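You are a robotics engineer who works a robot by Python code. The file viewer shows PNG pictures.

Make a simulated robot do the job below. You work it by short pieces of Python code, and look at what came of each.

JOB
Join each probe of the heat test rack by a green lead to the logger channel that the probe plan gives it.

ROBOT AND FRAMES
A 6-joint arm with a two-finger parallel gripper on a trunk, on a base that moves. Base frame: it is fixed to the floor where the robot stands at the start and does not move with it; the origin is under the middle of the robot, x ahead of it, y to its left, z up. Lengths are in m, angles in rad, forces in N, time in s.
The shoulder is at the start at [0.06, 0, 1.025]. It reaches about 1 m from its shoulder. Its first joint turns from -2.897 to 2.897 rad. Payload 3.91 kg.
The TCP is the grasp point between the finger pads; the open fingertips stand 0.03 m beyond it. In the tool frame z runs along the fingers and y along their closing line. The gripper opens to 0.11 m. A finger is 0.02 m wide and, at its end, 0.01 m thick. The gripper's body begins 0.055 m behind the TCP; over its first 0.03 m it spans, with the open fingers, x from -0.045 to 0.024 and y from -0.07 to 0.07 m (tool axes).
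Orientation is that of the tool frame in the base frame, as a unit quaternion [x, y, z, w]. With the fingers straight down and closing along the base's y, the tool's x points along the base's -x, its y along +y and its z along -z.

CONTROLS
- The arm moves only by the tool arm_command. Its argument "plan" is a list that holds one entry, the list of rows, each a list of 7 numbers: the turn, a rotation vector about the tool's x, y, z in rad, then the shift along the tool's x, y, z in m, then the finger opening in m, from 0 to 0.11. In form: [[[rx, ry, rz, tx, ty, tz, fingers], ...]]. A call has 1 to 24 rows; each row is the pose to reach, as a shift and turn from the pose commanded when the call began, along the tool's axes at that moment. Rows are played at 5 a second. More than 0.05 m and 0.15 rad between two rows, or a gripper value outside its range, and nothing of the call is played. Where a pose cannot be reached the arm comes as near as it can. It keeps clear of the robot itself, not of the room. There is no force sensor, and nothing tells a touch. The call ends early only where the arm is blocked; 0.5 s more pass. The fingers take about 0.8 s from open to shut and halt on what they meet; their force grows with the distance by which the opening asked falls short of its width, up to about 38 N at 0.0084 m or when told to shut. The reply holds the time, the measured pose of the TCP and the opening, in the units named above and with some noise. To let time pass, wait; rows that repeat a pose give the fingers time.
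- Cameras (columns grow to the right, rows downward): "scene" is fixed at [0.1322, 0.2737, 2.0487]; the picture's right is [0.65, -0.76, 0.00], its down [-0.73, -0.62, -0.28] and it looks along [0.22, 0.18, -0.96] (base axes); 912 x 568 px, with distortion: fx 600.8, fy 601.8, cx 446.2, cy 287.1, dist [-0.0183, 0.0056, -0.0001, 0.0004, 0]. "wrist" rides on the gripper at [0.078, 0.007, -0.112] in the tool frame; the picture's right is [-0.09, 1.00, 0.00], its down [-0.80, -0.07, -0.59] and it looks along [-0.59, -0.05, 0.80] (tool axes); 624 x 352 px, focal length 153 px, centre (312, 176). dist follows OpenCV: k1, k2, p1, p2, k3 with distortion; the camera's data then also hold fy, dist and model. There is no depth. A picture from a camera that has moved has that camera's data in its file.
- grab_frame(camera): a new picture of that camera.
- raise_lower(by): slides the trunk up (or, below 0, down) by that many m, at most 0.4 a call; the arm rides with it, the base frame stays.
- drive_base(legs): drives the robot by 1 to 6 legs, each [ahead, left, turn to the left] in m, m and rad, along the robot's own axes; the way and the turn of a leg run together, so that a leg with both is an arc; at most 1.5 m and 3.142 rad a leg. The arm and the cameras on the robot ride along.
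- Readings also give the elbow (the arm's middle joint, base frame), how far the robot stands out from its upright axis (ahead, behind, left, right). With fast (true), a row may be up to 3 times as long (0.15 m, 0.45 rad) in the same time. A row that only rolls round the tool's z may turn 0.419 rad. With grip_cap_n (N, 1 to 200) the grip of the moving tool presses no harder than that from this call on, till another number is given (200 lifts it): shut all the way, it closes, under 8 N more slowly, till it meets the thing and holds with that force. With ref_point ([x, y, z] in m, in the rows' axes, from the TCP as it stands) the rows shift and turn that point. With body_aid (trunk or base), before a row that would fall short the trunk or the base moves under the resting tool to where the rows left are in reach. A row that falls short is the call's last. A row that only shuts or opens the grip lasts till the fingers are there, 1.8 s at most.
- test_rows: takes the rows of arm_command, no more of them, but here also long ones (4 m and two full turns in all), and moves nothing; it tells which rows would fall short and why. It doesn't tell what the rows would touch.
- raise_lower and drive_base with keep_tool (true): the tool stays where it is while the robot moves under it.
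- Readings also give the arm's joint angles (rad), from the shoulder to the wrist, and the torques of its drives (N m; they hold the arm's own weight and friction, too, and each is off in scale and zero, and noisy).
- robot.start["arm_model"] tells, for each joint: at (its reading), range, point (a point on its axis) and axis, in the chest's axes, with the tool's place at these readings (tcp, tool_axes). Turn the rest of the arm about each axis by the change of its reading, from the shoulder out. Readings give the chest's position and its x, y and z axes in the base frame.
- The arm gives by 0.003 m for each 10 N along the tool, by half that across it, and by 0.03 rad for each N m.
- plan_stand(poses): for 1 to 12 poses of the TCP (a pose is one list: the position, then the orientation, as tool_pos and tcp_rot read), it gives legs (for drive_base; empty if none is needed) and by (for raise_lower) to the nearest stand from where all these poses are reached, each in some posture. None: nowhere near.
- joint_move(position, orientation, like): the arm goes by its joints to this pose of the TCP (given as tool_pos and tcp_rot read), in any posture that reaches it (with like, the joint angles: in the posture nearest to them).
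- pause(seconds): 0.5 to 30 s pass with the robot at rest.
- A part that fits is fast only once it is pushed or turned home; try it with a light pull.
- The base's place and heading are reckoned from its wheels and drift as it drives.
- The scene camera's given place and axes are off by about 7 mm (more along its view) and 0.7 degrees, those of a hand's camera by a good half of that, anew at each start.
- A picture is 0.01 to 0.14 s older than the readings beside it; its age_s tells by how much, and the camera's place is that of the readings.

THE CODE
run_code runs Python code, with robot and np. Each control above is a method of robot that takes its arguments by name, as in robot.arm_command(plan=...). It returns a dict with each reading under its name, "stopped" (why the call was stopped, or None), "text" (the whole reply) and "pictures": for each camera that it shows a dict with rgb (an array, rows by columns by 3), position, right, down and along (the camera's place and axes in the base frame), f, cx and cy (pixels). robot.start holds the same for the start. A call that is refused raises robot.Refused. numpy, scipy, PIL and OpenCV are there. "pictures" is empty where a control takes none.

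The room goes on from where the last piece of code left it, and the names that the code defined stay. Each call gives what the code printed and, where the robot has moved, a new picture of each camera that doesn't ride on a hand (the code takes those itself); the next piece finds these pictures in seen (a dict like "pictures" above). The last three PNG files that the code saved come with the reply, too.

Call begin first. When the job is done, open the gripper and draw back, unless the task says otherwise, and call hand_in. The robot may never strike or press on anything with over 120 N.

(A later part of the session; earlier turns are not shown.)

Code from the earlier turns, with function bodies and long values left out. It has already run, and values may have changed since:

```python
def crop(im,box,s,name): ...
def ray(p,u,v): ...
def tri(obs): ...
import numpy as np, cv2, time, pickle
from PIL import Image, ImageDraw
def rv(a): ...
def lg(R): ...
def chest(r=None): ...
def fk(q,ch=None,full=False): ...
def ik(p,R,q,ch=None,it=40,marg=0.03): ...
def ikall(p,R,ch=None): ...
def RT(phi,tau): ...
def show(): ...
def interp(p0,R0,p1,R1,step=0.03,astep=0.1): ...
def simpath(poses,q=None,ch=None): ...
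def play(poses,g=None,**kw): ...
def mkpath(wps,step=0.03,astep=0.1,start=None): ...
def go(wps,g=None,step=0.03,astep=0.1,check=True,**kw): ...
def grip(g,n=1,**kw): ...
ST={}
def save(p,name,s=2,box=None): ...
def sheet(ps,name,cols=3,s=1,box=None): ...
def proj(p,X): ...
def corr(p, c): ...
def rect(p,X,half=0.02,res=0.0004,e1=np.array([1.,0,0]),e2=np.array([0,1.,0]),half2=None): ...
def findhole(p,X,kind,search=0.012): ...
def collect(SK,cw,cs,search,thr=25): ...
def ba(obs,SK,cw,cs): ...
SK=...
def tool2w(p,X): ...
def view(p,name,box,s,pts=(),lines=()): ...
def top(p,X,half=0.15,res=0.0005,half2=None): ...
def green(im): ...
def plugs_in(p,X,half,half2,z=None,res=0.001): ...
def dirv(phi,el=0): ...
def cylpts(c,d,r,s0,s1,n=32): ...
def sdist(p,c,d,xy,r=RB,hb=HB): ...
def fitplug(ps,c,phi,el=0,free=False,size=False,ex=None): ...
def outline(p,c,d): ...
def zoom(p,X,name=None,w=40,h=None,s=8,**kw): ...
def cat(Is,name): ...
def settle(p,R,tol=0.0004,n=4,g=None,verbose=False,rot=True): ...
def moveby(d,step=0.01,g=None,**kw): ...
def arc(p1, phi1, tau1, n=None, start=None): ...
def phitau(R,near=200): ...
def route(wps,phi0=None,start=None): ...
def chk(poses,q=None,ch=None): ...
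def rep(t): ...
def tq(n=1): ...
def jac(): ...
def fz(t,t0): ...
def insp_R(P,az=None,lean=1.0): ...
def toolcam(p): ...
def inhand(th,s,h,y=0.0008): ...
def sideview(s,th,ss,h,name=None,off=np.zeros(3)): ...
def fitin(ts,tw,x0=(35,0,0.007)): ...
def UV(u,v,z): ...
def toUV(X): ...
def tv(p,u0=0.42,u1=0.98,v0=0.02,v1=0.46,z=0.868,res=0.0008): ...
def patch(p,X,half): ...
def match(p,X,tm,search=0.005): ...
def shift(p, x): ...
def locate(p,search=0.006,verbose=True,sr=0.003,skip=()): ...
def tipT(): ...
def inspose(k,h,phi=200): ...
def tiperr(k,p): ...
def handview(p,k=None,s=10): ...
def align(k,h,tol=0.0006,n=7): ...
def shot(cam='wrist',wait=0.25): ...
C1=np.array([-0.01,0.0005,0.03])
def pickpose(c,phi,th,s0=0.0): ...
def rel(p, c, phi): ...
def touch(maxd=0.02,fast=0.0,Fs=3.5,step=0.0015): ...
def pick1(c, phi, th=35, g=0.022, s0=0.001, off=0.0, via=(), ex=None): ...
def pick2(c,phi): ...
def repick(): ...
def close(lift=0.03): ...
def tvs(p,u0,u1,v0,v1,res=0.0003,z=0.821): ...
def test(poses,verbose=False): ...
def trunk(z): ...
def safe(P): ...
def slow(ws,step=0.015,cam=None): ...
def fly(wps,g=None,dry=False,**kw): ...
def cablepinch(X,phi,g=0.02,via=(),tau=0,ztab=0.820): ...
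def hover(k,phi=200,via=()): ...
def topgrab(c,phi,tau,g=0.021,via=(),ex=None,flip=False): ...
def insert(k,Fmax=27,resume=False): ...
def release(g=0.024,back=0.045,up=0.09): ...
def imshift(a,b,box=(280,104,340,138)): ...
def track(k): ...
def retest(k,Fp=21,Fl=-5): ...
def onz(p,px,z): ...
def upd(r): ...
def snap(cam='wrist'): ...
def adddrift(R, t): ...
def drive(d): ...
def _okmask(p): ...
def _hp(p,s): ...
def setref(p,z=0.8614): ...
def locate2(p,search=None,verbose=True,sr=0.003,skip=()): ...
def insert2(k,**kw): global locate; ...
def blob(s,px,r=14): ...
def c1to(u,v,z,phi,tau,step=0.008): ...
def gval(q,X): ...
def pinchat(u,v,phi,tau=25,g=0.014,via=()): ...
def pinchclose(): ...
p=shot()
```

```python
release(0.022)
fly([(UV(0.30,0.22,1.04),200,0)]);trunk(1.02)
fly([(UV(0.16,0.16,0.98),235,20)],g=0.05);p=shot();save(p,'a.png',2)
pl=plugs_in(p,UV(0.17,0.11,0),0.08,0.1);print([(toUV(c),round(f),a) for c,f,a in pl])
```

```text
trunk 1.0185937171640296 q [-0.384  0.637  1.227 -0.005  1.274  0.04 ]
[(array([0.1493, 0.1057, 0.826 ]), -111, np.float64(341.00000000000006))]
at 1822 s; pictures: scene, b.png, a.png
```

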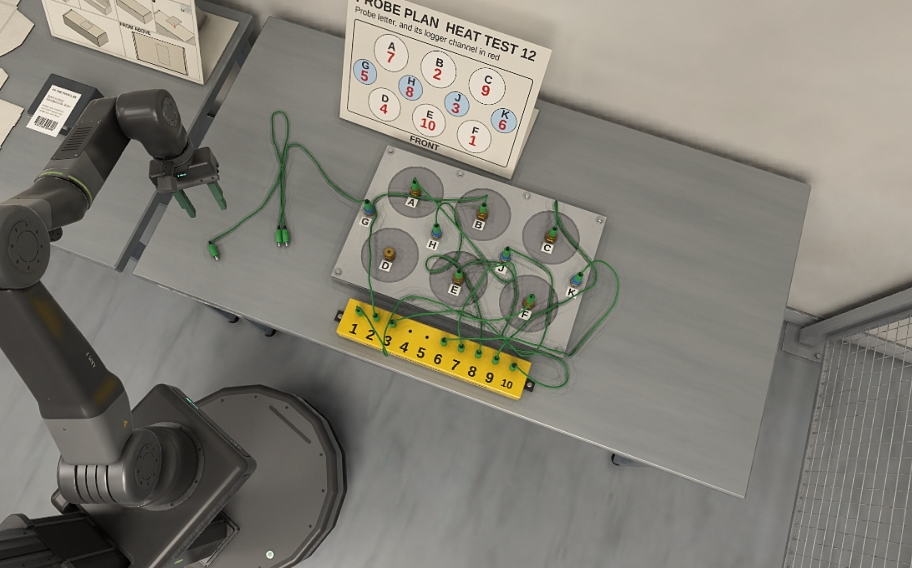

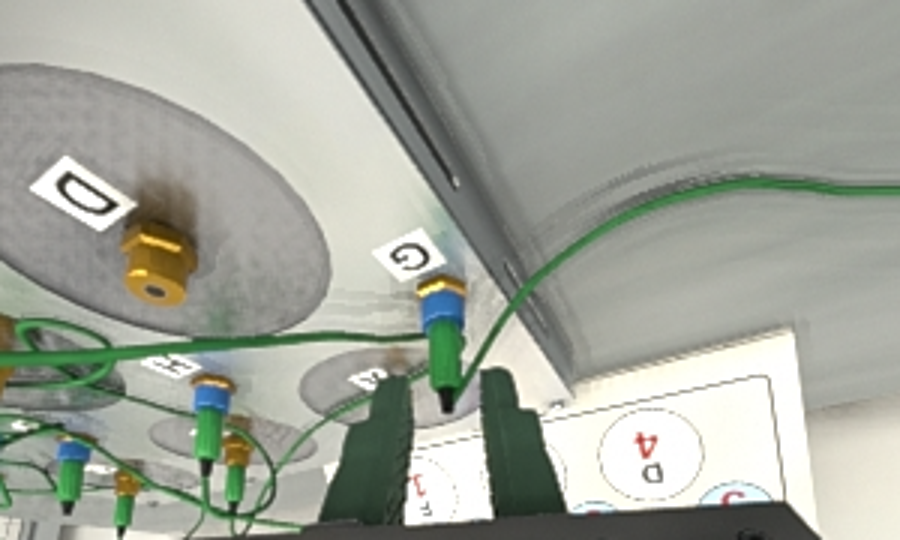

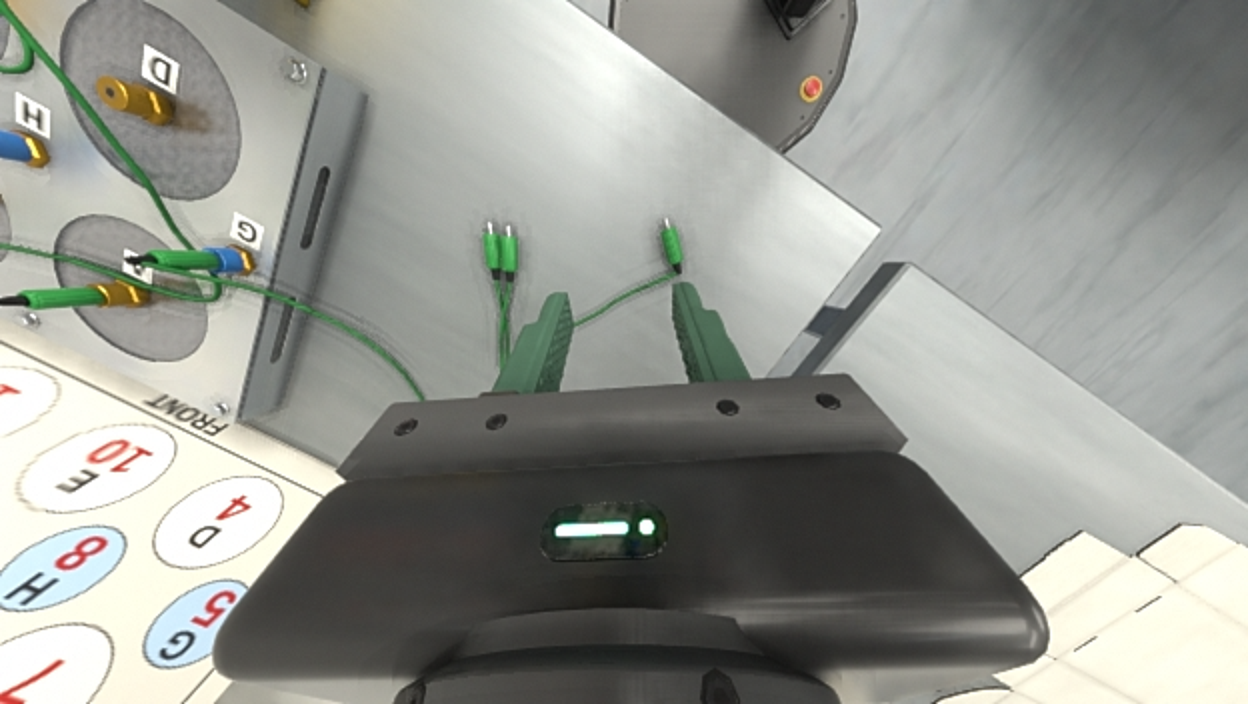

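```python
c,f,_,e=fitplug([p],pl[0][0],pl[0][1]);f%=360;print(toUV(c),f,e)
pick1(c,f,th=37,g=0.022)
```

```text
[0.1501 0.1049 0.826 ] 247.04324905943116 0.05591853348751656
  seen [0.1509 0.936  0.826 ] 247.1 rms 0.12 moved [-2.5 -0.8  0. ]
  touch [-0.1, 0.4, 0.3, 0.8, 3.3, 6.0] c1z 0.8211
  at touch: along,side,up [-0.4 -0.7  7.8] dphi 1.2 rms 0.15
at 1832 s; pictures: scene, a.png
```

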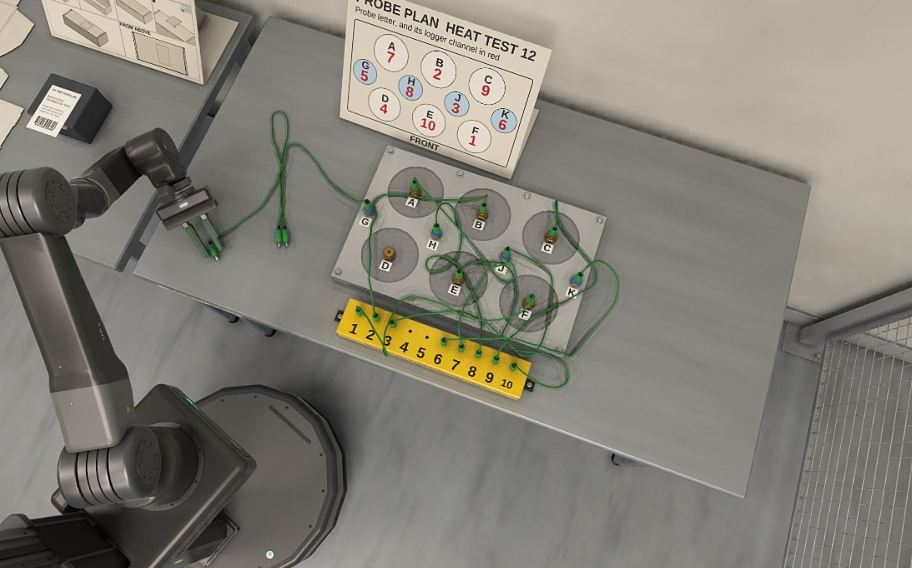

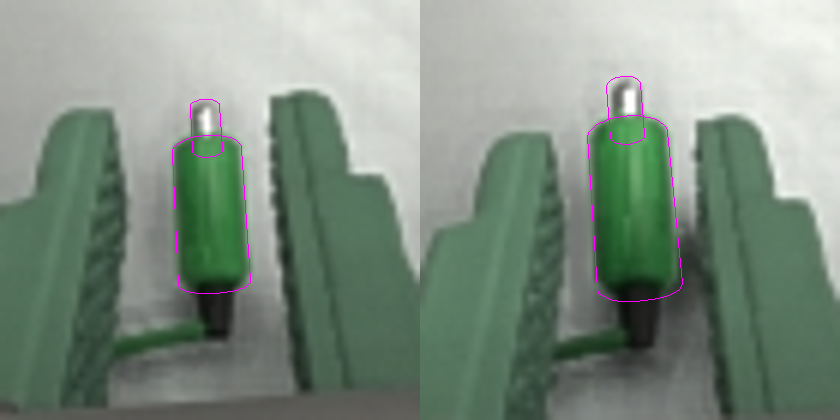

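```python
repick()
assert 0<=ST['pk_r'][0]<=2.8
close()
slow([(0.16,0.16,0.95,240,35),(0.20,0.23,1.08,220,5)],0.015);trunk(1.11)
slow([(0.28,0.26,1.22,200,-20),(0.38,0.27,1.36,190,-35)],0.02)
s=shot('scene');p=shot();save(p,'c.png',2)
```

```text
touch [0.2, 0.3, 0.0, 4.3] c1z 0.8216
  at touch: along,side,up [ 1.5 -0.3  7.8] dphi -0.4 rms 0.15
  width 0.0123 0.0123 {'th': np.float64(36.641124543632934), 's': np.float64(0.0014775601236641858), 'h': 0.0078, 'y': 0.0005}
trunk 1.1081937171640295 q [-0.562  0.749  1.182 -0.01   1.295 -0.138]
at 1851 s; pictures: scene, a.png, b.png, c.png
```

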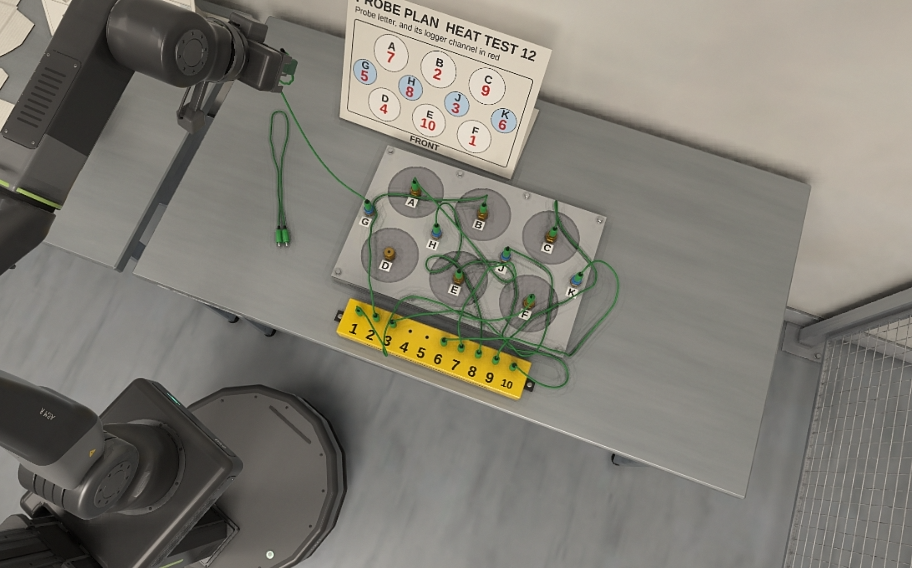

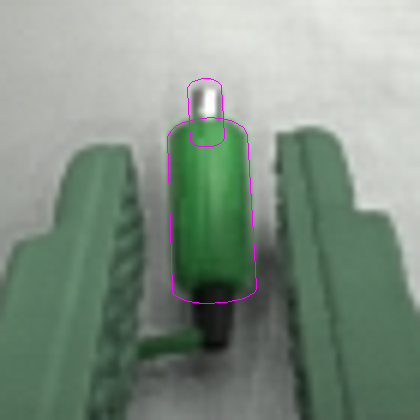

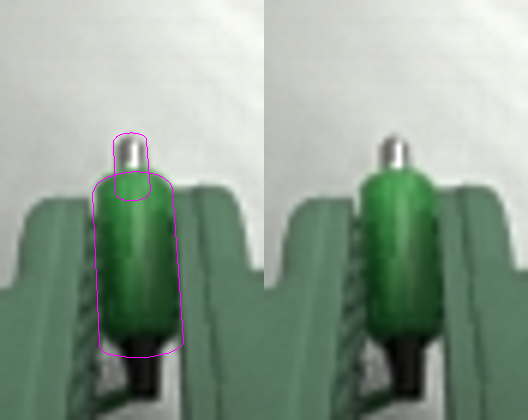

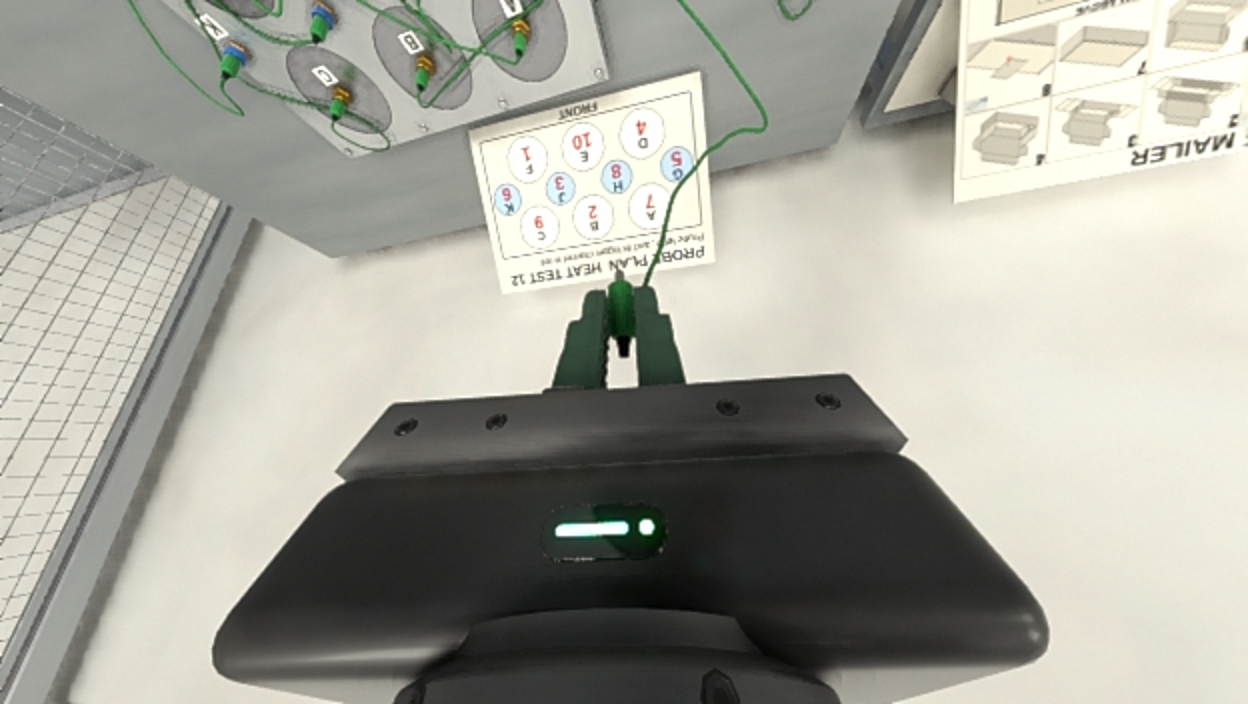

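```python
slow([(0.54,0.28,1.36,185,-37),(0.70,0.28,1.24,180,-37),(0.73,0.28,1.12,185,-35)],0.02);trunk(0.97)
p0=shot()
slow([(0.70,0.22,1.03,195,-35),(0.66,0.10,1.03,200,-30)],0.015);p=shot()
cat([view(q,None,(112,0,512,200),2) for q in (p0,p)],'a.png')
```

```text
trunk 0.9729937171640295 q [ 0.291  0.869  0.508  0.227  1.196 -0.403]
at 1865 s; pictures: scene, a.png
```

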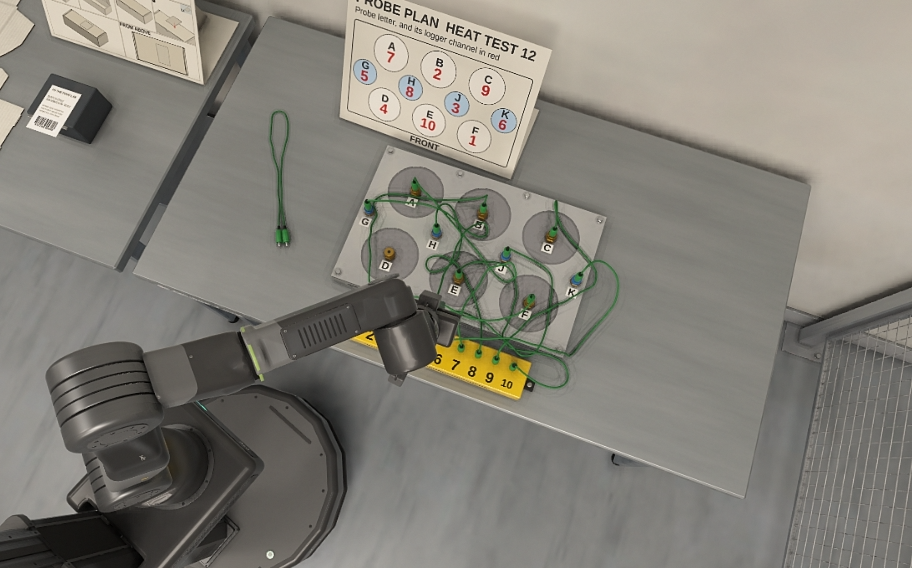

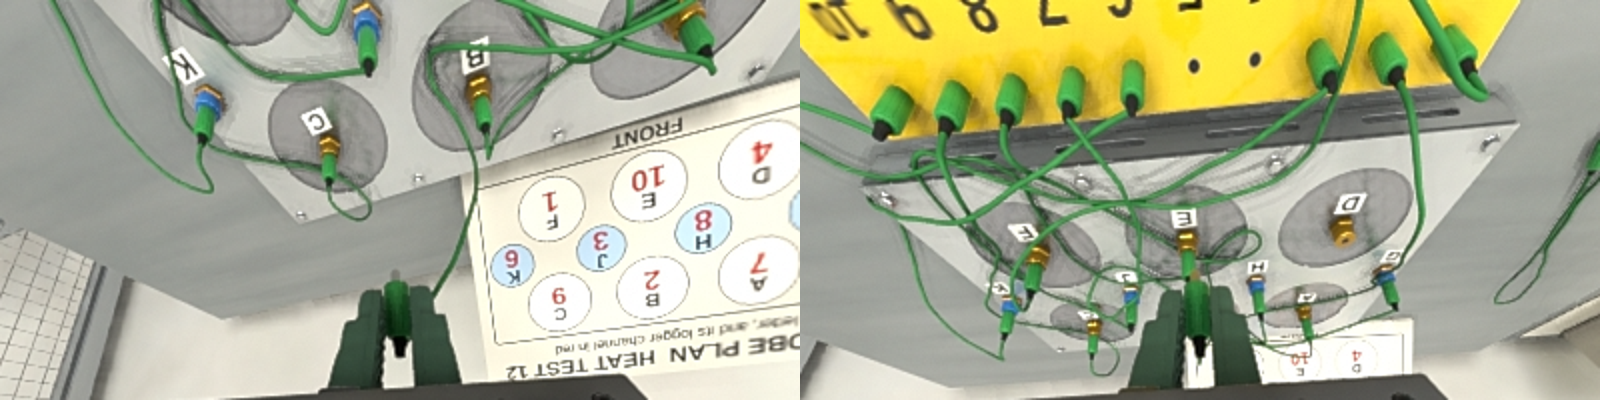

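```python
trunk(0.94);hover(5)
```

```text
trunk 0.9407937171640295 q [ 0.433  0.524  1.196  0.414  1.077 -0.92 ]
  loc n=12/12 med=0.10 corr(mm) [ 0.8 -0.  -1.2] rot [-0.9 -0.9 -1.6] sd [0.06 0.06 0.09]
[ 0.1228  0.4449 10.4836]
at 1868 s; pictures: scene, c.png
```

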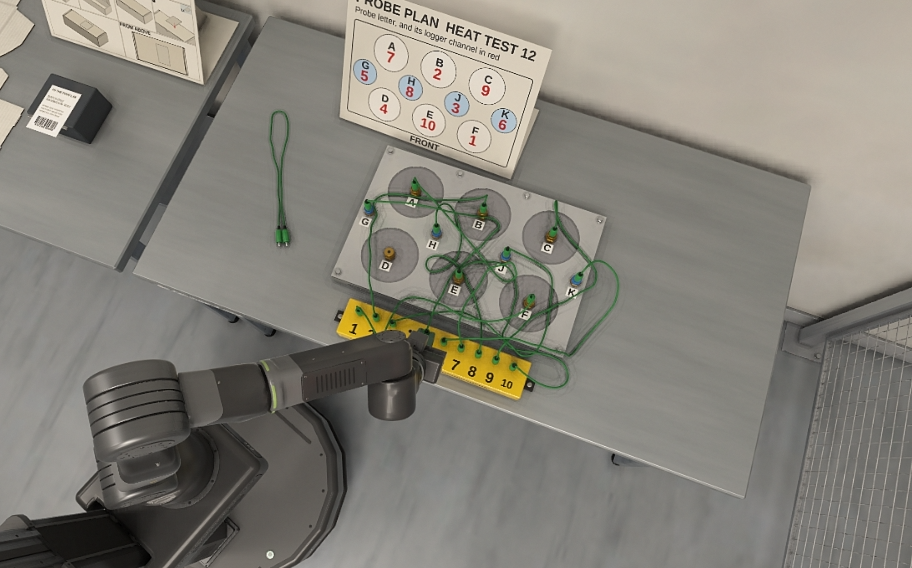

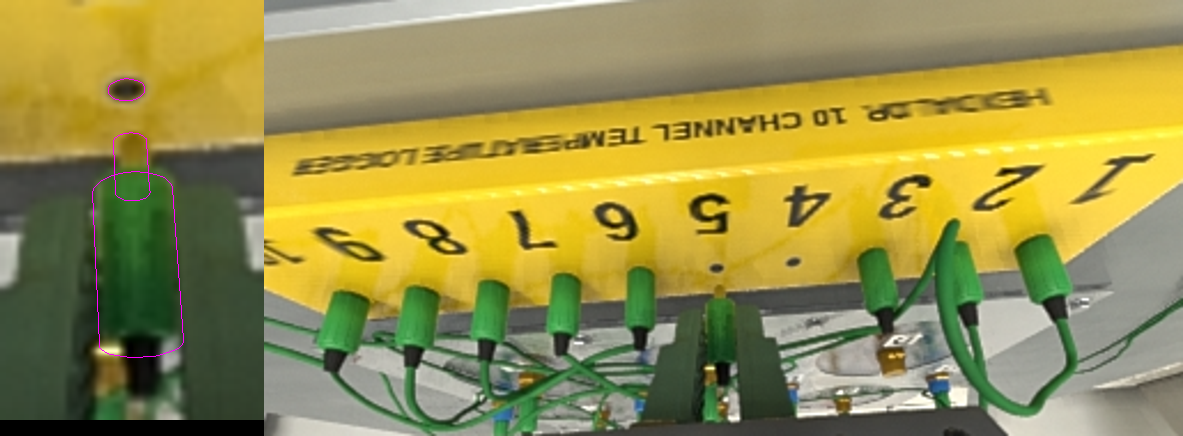

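```python
insert(5)
```

```text
loc n=12/12 med=0.09 corr(mm) [ 0.8 -0.  -1.2] rot [-0.9 -0.8 -1.6] sd [0.06 0.06 0.09]
  align [ 0.1  0.5 10.5]
  align [-0.4 -0.3  3. ]
  align [-0.2 -0.3  3.6]
  push [(0.3, 0.8, 1.5, -0.1), (-0.4, 0.3, 0.2, 3.5), (-0.3, 0.3, -0.8, 6.8), (-0.3, 0.3, -2.3, 8.4), (-0.3, 0.3, -3.0, 8.7), (-0.3, 0.3, -3.8, 13.0), (-0.3, 0.3, -6.4, 11.0), (-0.4, 0.2, -7.8, 10.6), (-0.3, 0.2, -8.2, 15.3), (-0.3, 0.2, -8.2, 20.8)]
  pull [4.6, 3.0, -0.2, -4.9] tip [-0.3  0.2 -8.1]
at 1885 s; pictures: scene, c.png
```

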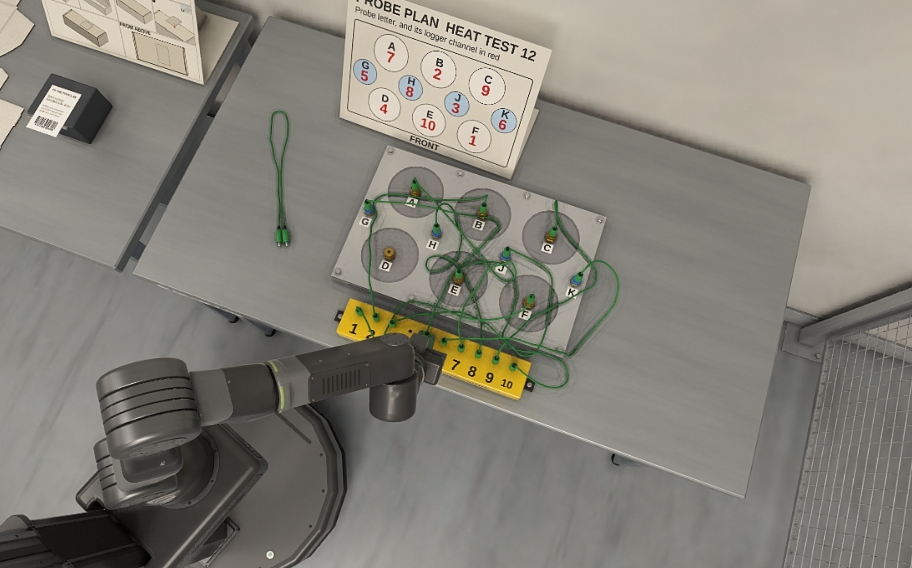

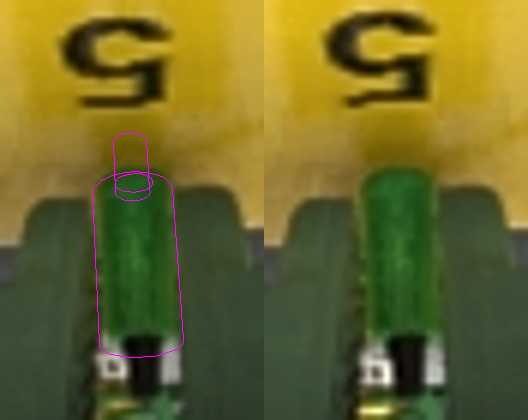

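```python
retest(5,Fp=23,Fl=-5)
```

```text
[(-8.11, 1.0, 10), (-8.1, 6.9, 11), (-8.19, 14.7, 11), (-8.19, 16.0, 11), (-8.2, 18.2, 11), (-8.24, 23.6, 11), (-8.16, 5.2, 11), (-8.16, 1.4, 11), (-8.17, -5.0, 10), (-8.09, -10.6, 10), (-8.09, 8.1, 11)]
at 1896 s; pictures: scene
```

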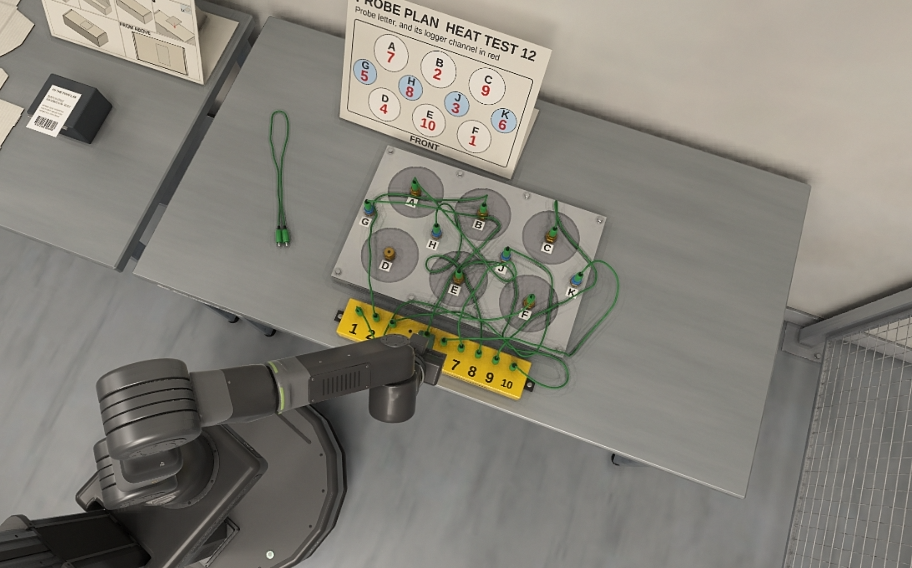

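```python
grip(0.022,3);go([(ST['pc']-0.045*ST['Rc'][:,2],None)],step=0.012);p=locate(shot())
L=[]
for k in (3,5,6,7,8): L+=outline(p,SK[k]+[0,0,0.014],np.array([0,0,-1.]))[:1]
view(p,'b.png',(222,70,402,170),7,lines=L)
moveby([0,0,0.09],step=0.025)
fly([(UV(0.45,0.15,1.08),200,-10)]);trunk(1.02)
fly([(UV(0.23,0.27,0.97),236,15)],g=0.1);p=shot();save(p,'a.png',2)
Image.fromarray(tv(p,0.10,0.34,0.14,0.46,0.823,0.0003)).save('c.png')
```

```text
loc n=11/11 med=0.05 corr(mm) [ 0.3 -0.3 -0.7] rot [-1.1  0.3  0.9] sd [0.1  0.08 0.08]
trunk 1.0169937171640295 q [-0.068  0.459  1.377  0.051  1.133 -0.3  ]
at 1908 s; pictures: scene, b.png, a.png, c.png
```

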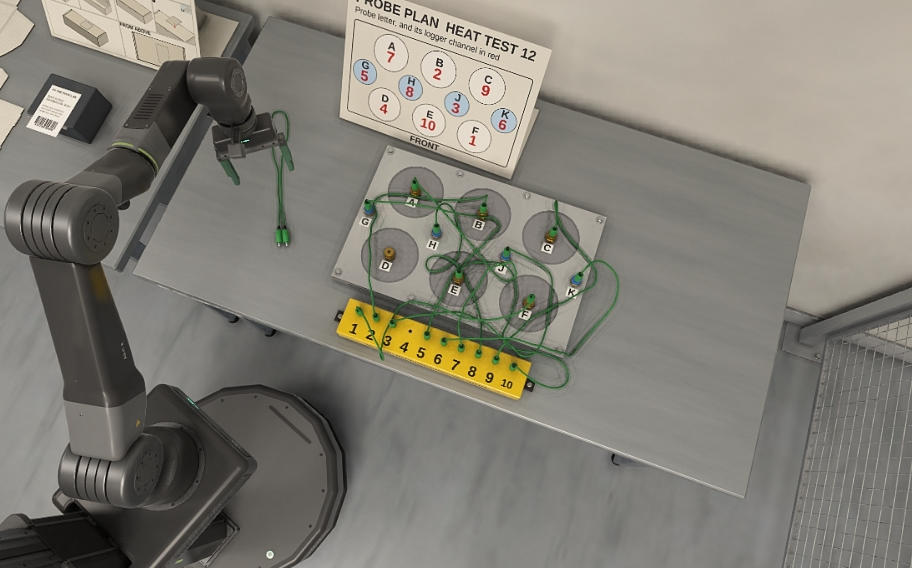

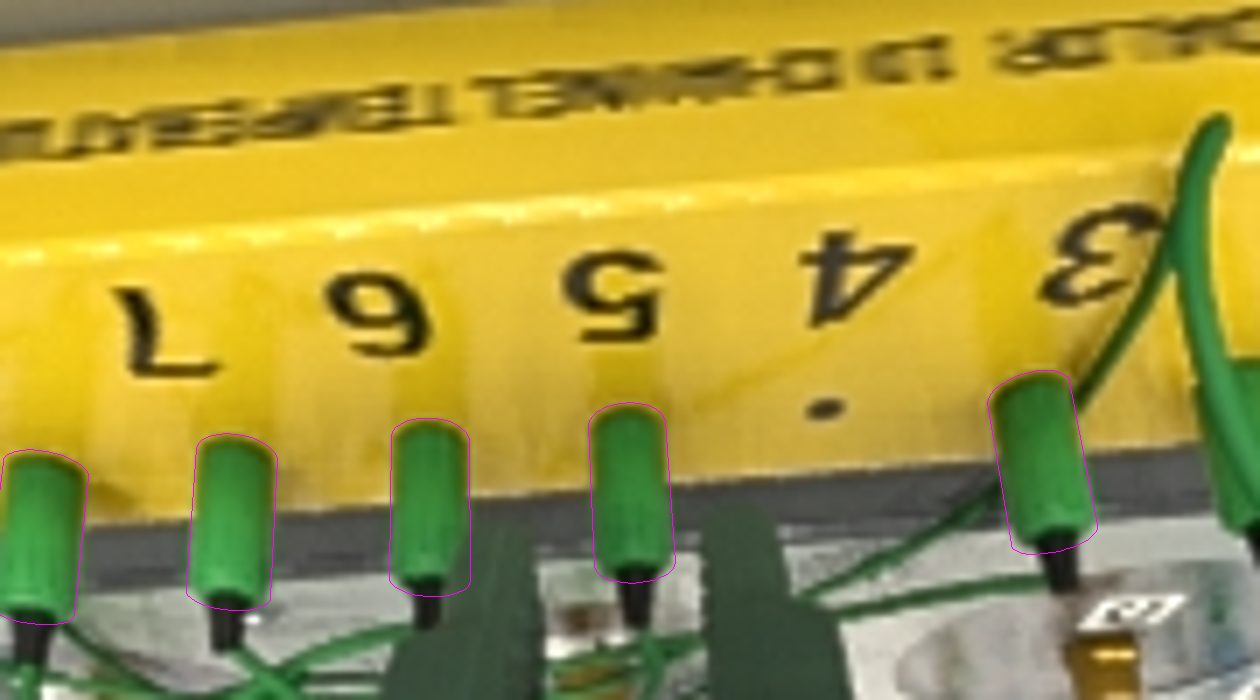

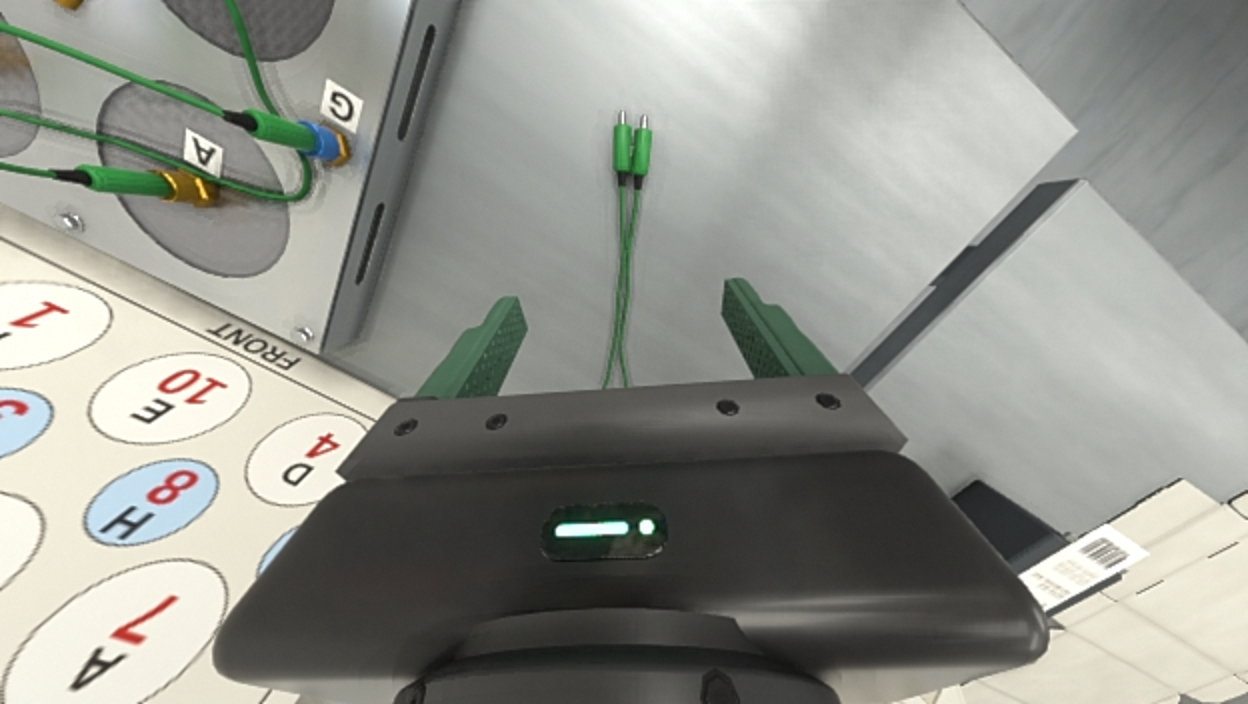

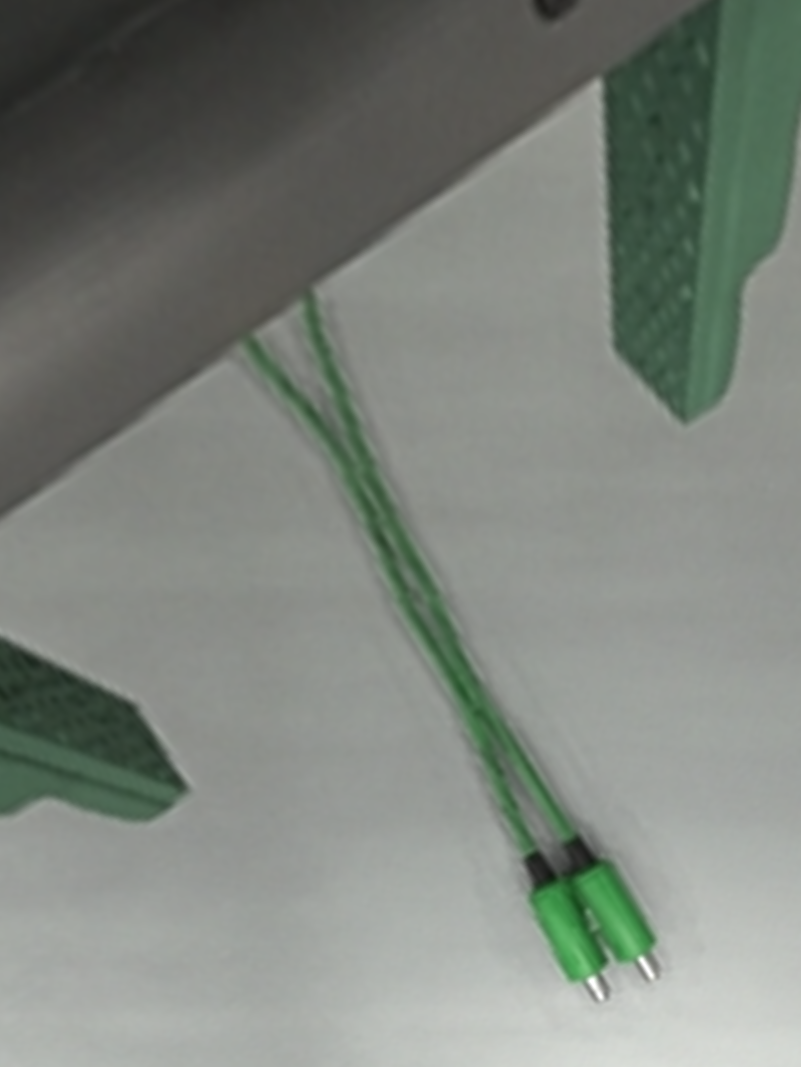

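```python
fly([(UV(0.16,0.38,0.97),215,-10)]);p=shot();Image.fromarray(tv(p,0.04,0.28,0.26,0.50,0.823,0.0003)).save('a.png')
```

```text
at 1910 s; pictures: scene, a.png
```

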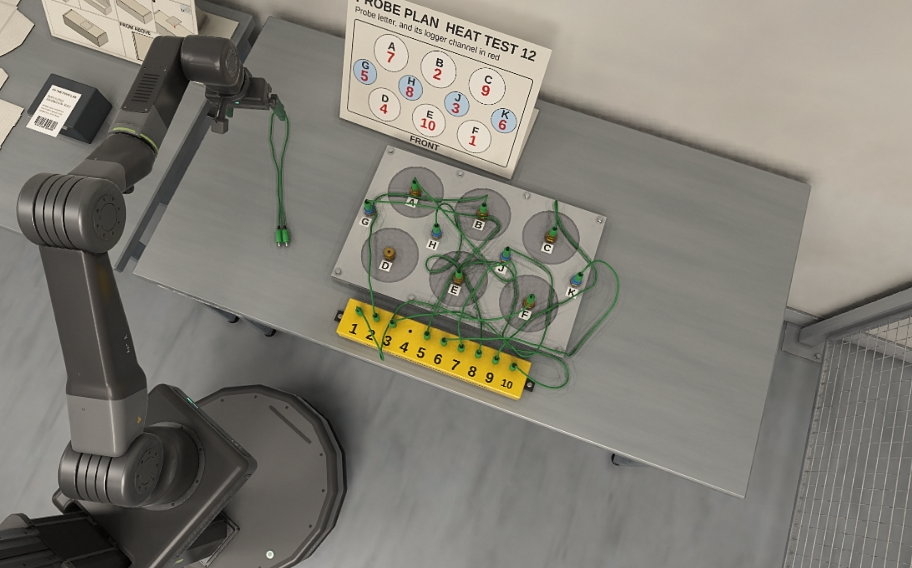

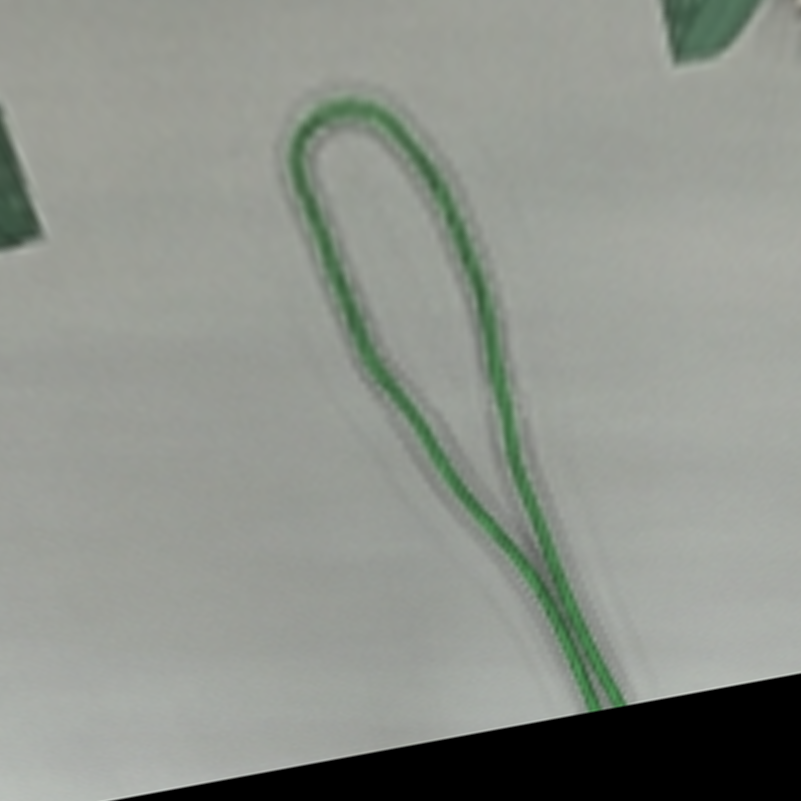

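```python
pk,Rk=pickpose(UV(0.1665,0.408,0.8278),220,80)
fly([(pk+[0,0,0.06],220,10),(pk+[0,0,0.025],220,10)],g=0.002);grip(0.002,3)
p=shot();d=pk-p['tp'];d[2]=0;moveby(d+[0,0,-0.009],step=0.005);p0=shot()
touch(0.02,fast=0.004);moveby([0,0,0.0014],step=0.004);p1=shot();print(toUV(ST['p']+ST['R']@C1))
cat([view(q,None,(242,40,382,200),4) for q in (p0,p1)],'a.png')
```

```text
touch [0.4, 0.6, -0.3, 0.8, 1.0, 0.1, 0.6, 3.9] c1z 0.8218
[0.1658 0.4082 0.8218]
at 1921 s; pictures: scene, a.png
```

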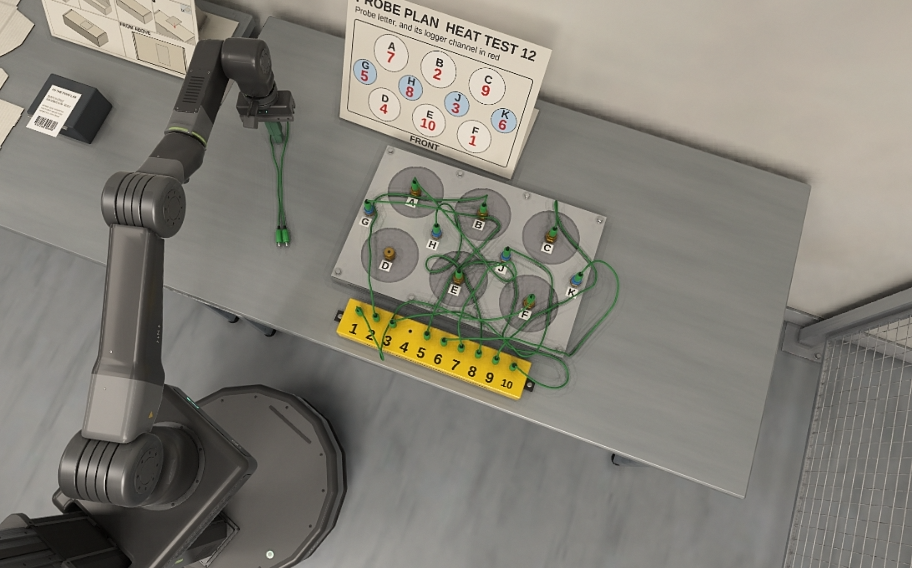

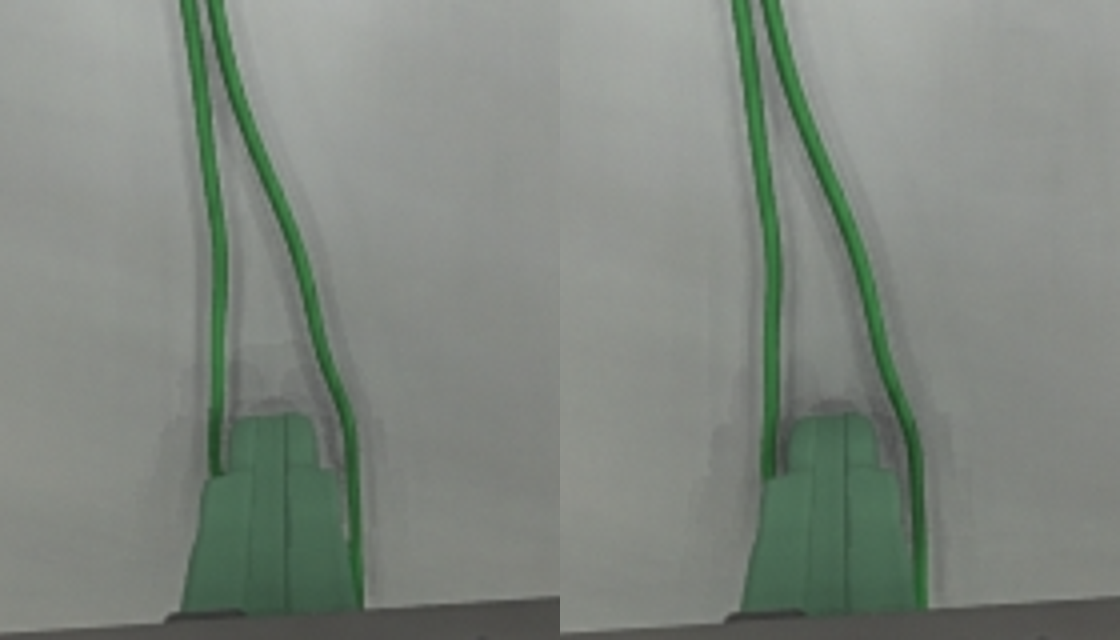

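```python
moveby([0,0,0.0005],step=0.004);ims=[]
grip(0.012,2);grip(0.022,2)
for (u,v),g in [((0.19,0.36),0.03),((0.215,0.305),0.05),((0.235,0.265),0.07)]:
    d=UV(u,v,0)-(ST['p']+ST['R']@C1);d[2]=0;P=mkpath([(ST['pc']+d,None)],step=0.006);play(P,list(np.linspace(ST['g'],g,len(P))));ims.append(shot());print(toUV(ST['p']+ST['R']@C1))
cat([view(q,None,(212,0,412,200),2.5) for q in ims],'a.png')
```

```text
[0.1892 0.3585 0.8227]
[0.2165 0.3058 0.8221]
[0.2358 0.2661 0.8224]
at 1931 s; pictures: scene, a.png
```

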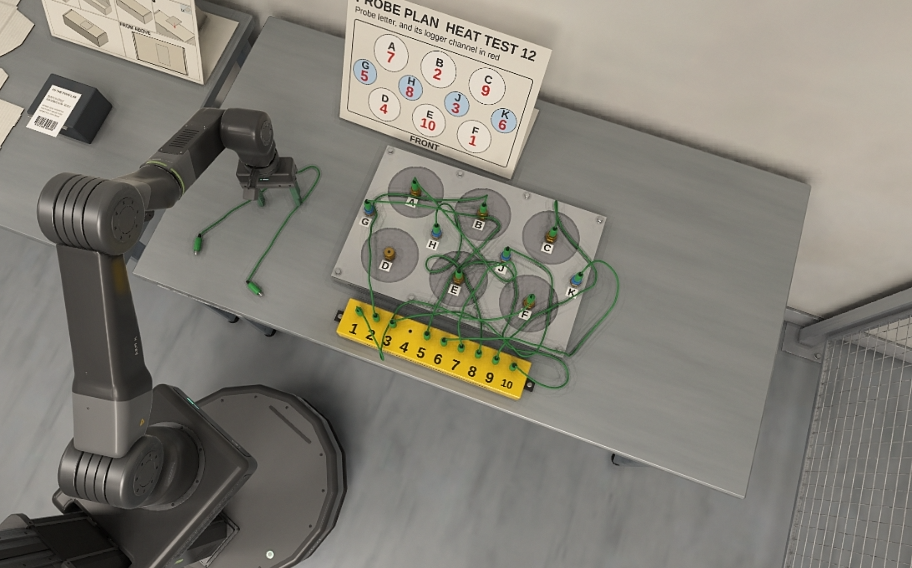

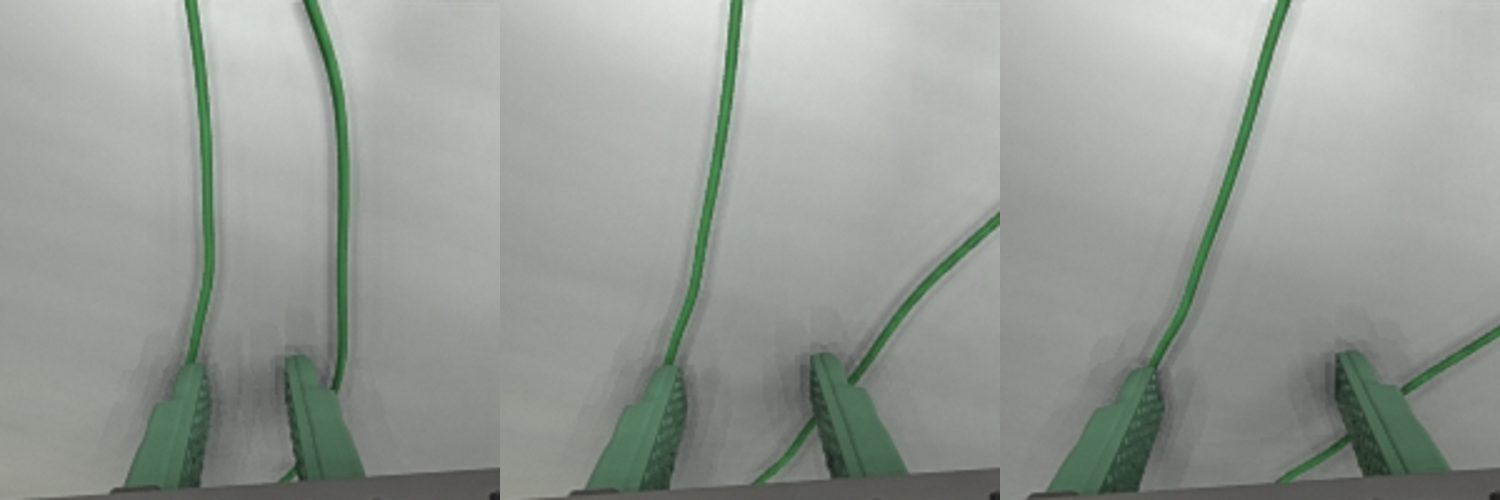

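```python
moveby([0,0,0.006],step=0.002);moveby([0,0,0.10],step=0.015);upd(robot.pause(seconds=2))
fly([(UV(0.20,0.17,1.0),215,15)],g=0.1);p=shot();save(p,'a.png',2)
pl=plugs_in(p,UV(0.2,0.12,0),0.17,0.11);print([(toUV(c),round(f),a) for c,f,a in pl])
```

```text
[(array([0.1094, 0.1064, 0.826 ]), -142, np.float64(340.0)), (array([0.2691, 0.0577, 0.826 ]), -92, np.float64(351.0))]
at 1937 s; pictures: scene, a.png
```

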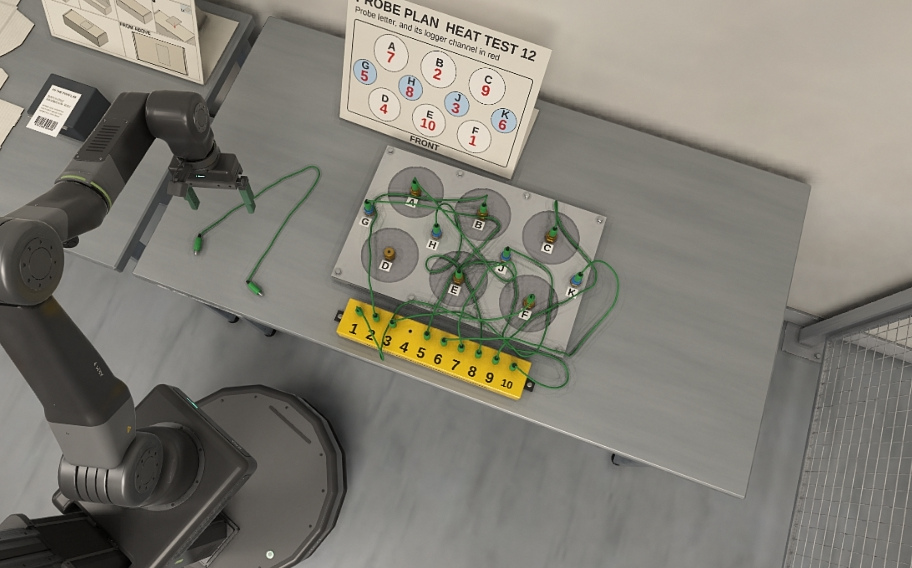

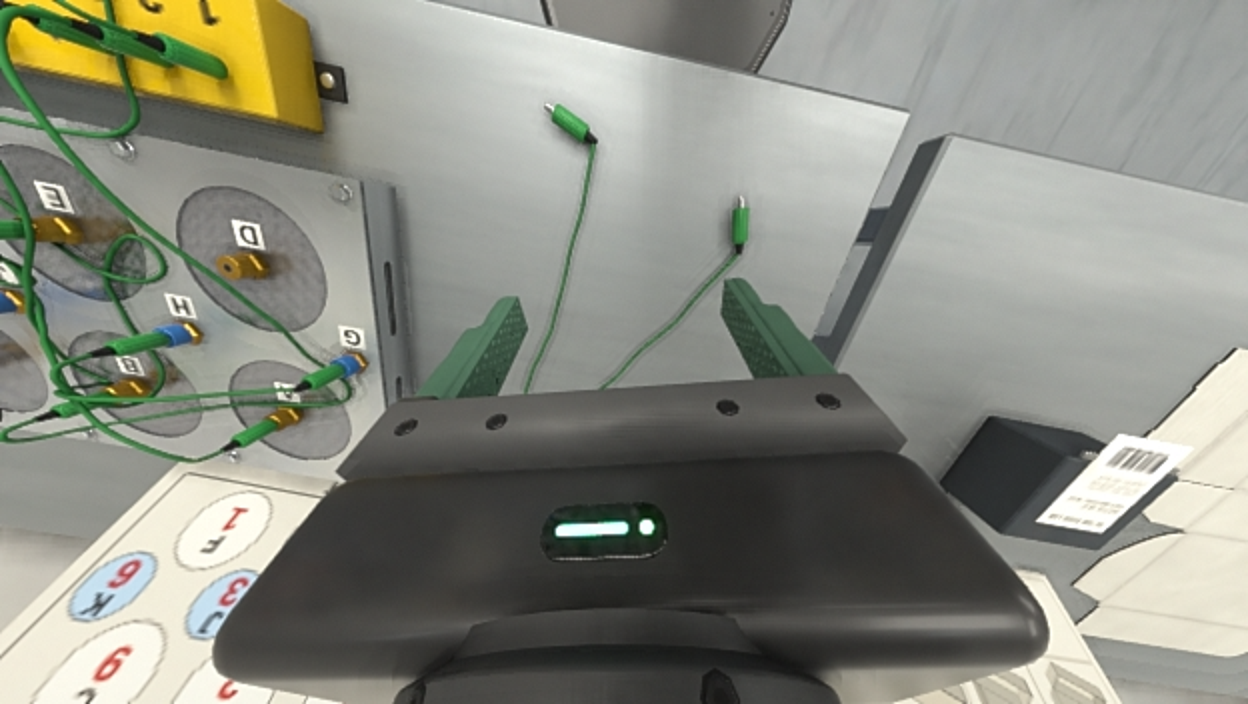

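```python
c,f,_,e=fitplug([p],pl[1][0],pl[1][1]);f%=360;print(toUV(c),f,e)
pick1(c,f,th=37,g=0.022,s0=0.0025)
```

```text
[0.2689 0.0578 0.826 ] 267.32071084203983 0.08355671676540036
  seen [0.1486 0.8067 0.826 ] 267.2 rms 0.1 moved [ 0.1 -2.4  0. ]
  touch [-0.1, 0.4, -0.1, 0.4, 3.0, 9.2] c1z 0.8207
  at touch: along,side,up [0.8 0.1 7.8] dphi 1.1 rms 0.12
at 1948 s; pictures: scene, a.png
```

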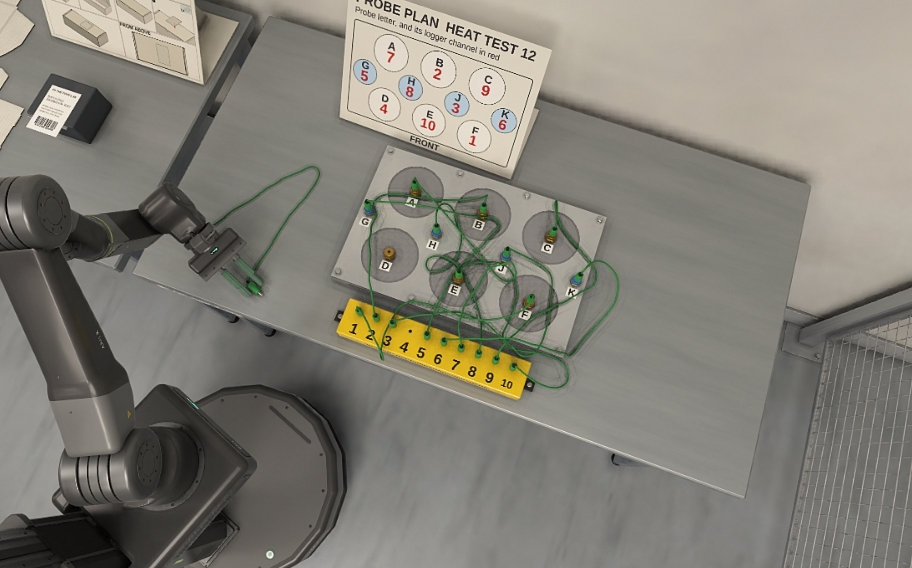

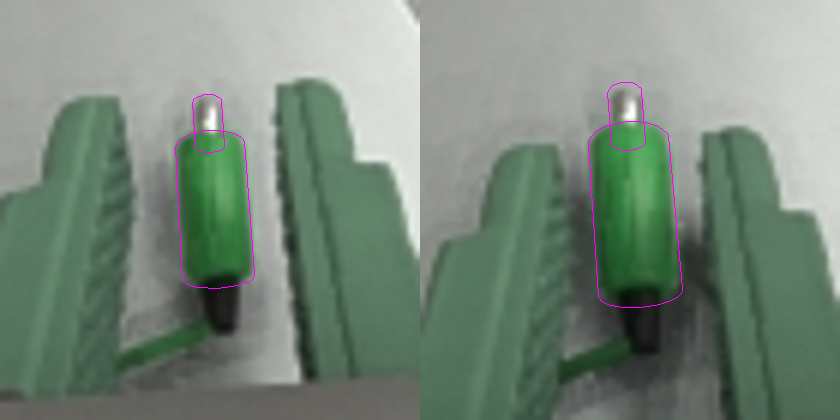

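```python
close()
slow([(0.28,0.10,0.94,255,35),(0.34,0.15,1.02,220,5),(0.44,0.18,1.03,180,-25)],0.015)
trunk(0.91);hover('D',phi=170)
```

```text
width 0.0123 0.0123 {'th': np.float64(36.766229507362965), 's': np.float64(0.000811421218497923), 'h': 0.0078, 'y': 0.0005}
trunk 0.9111937171640295 q [-0.138  0.361  1.401 -0.072  0.948  0.162]
  loc n=4/5 med=0.12 corr(mm) [ 0.1 -0.5 -1.6] rot [-0.2 -0.6  0.6] sd [0.21 0.08 0.17]
[1.0723 0.2447 9.545 ]
at 1964 s; pictures: scene, b.png, c.png
```

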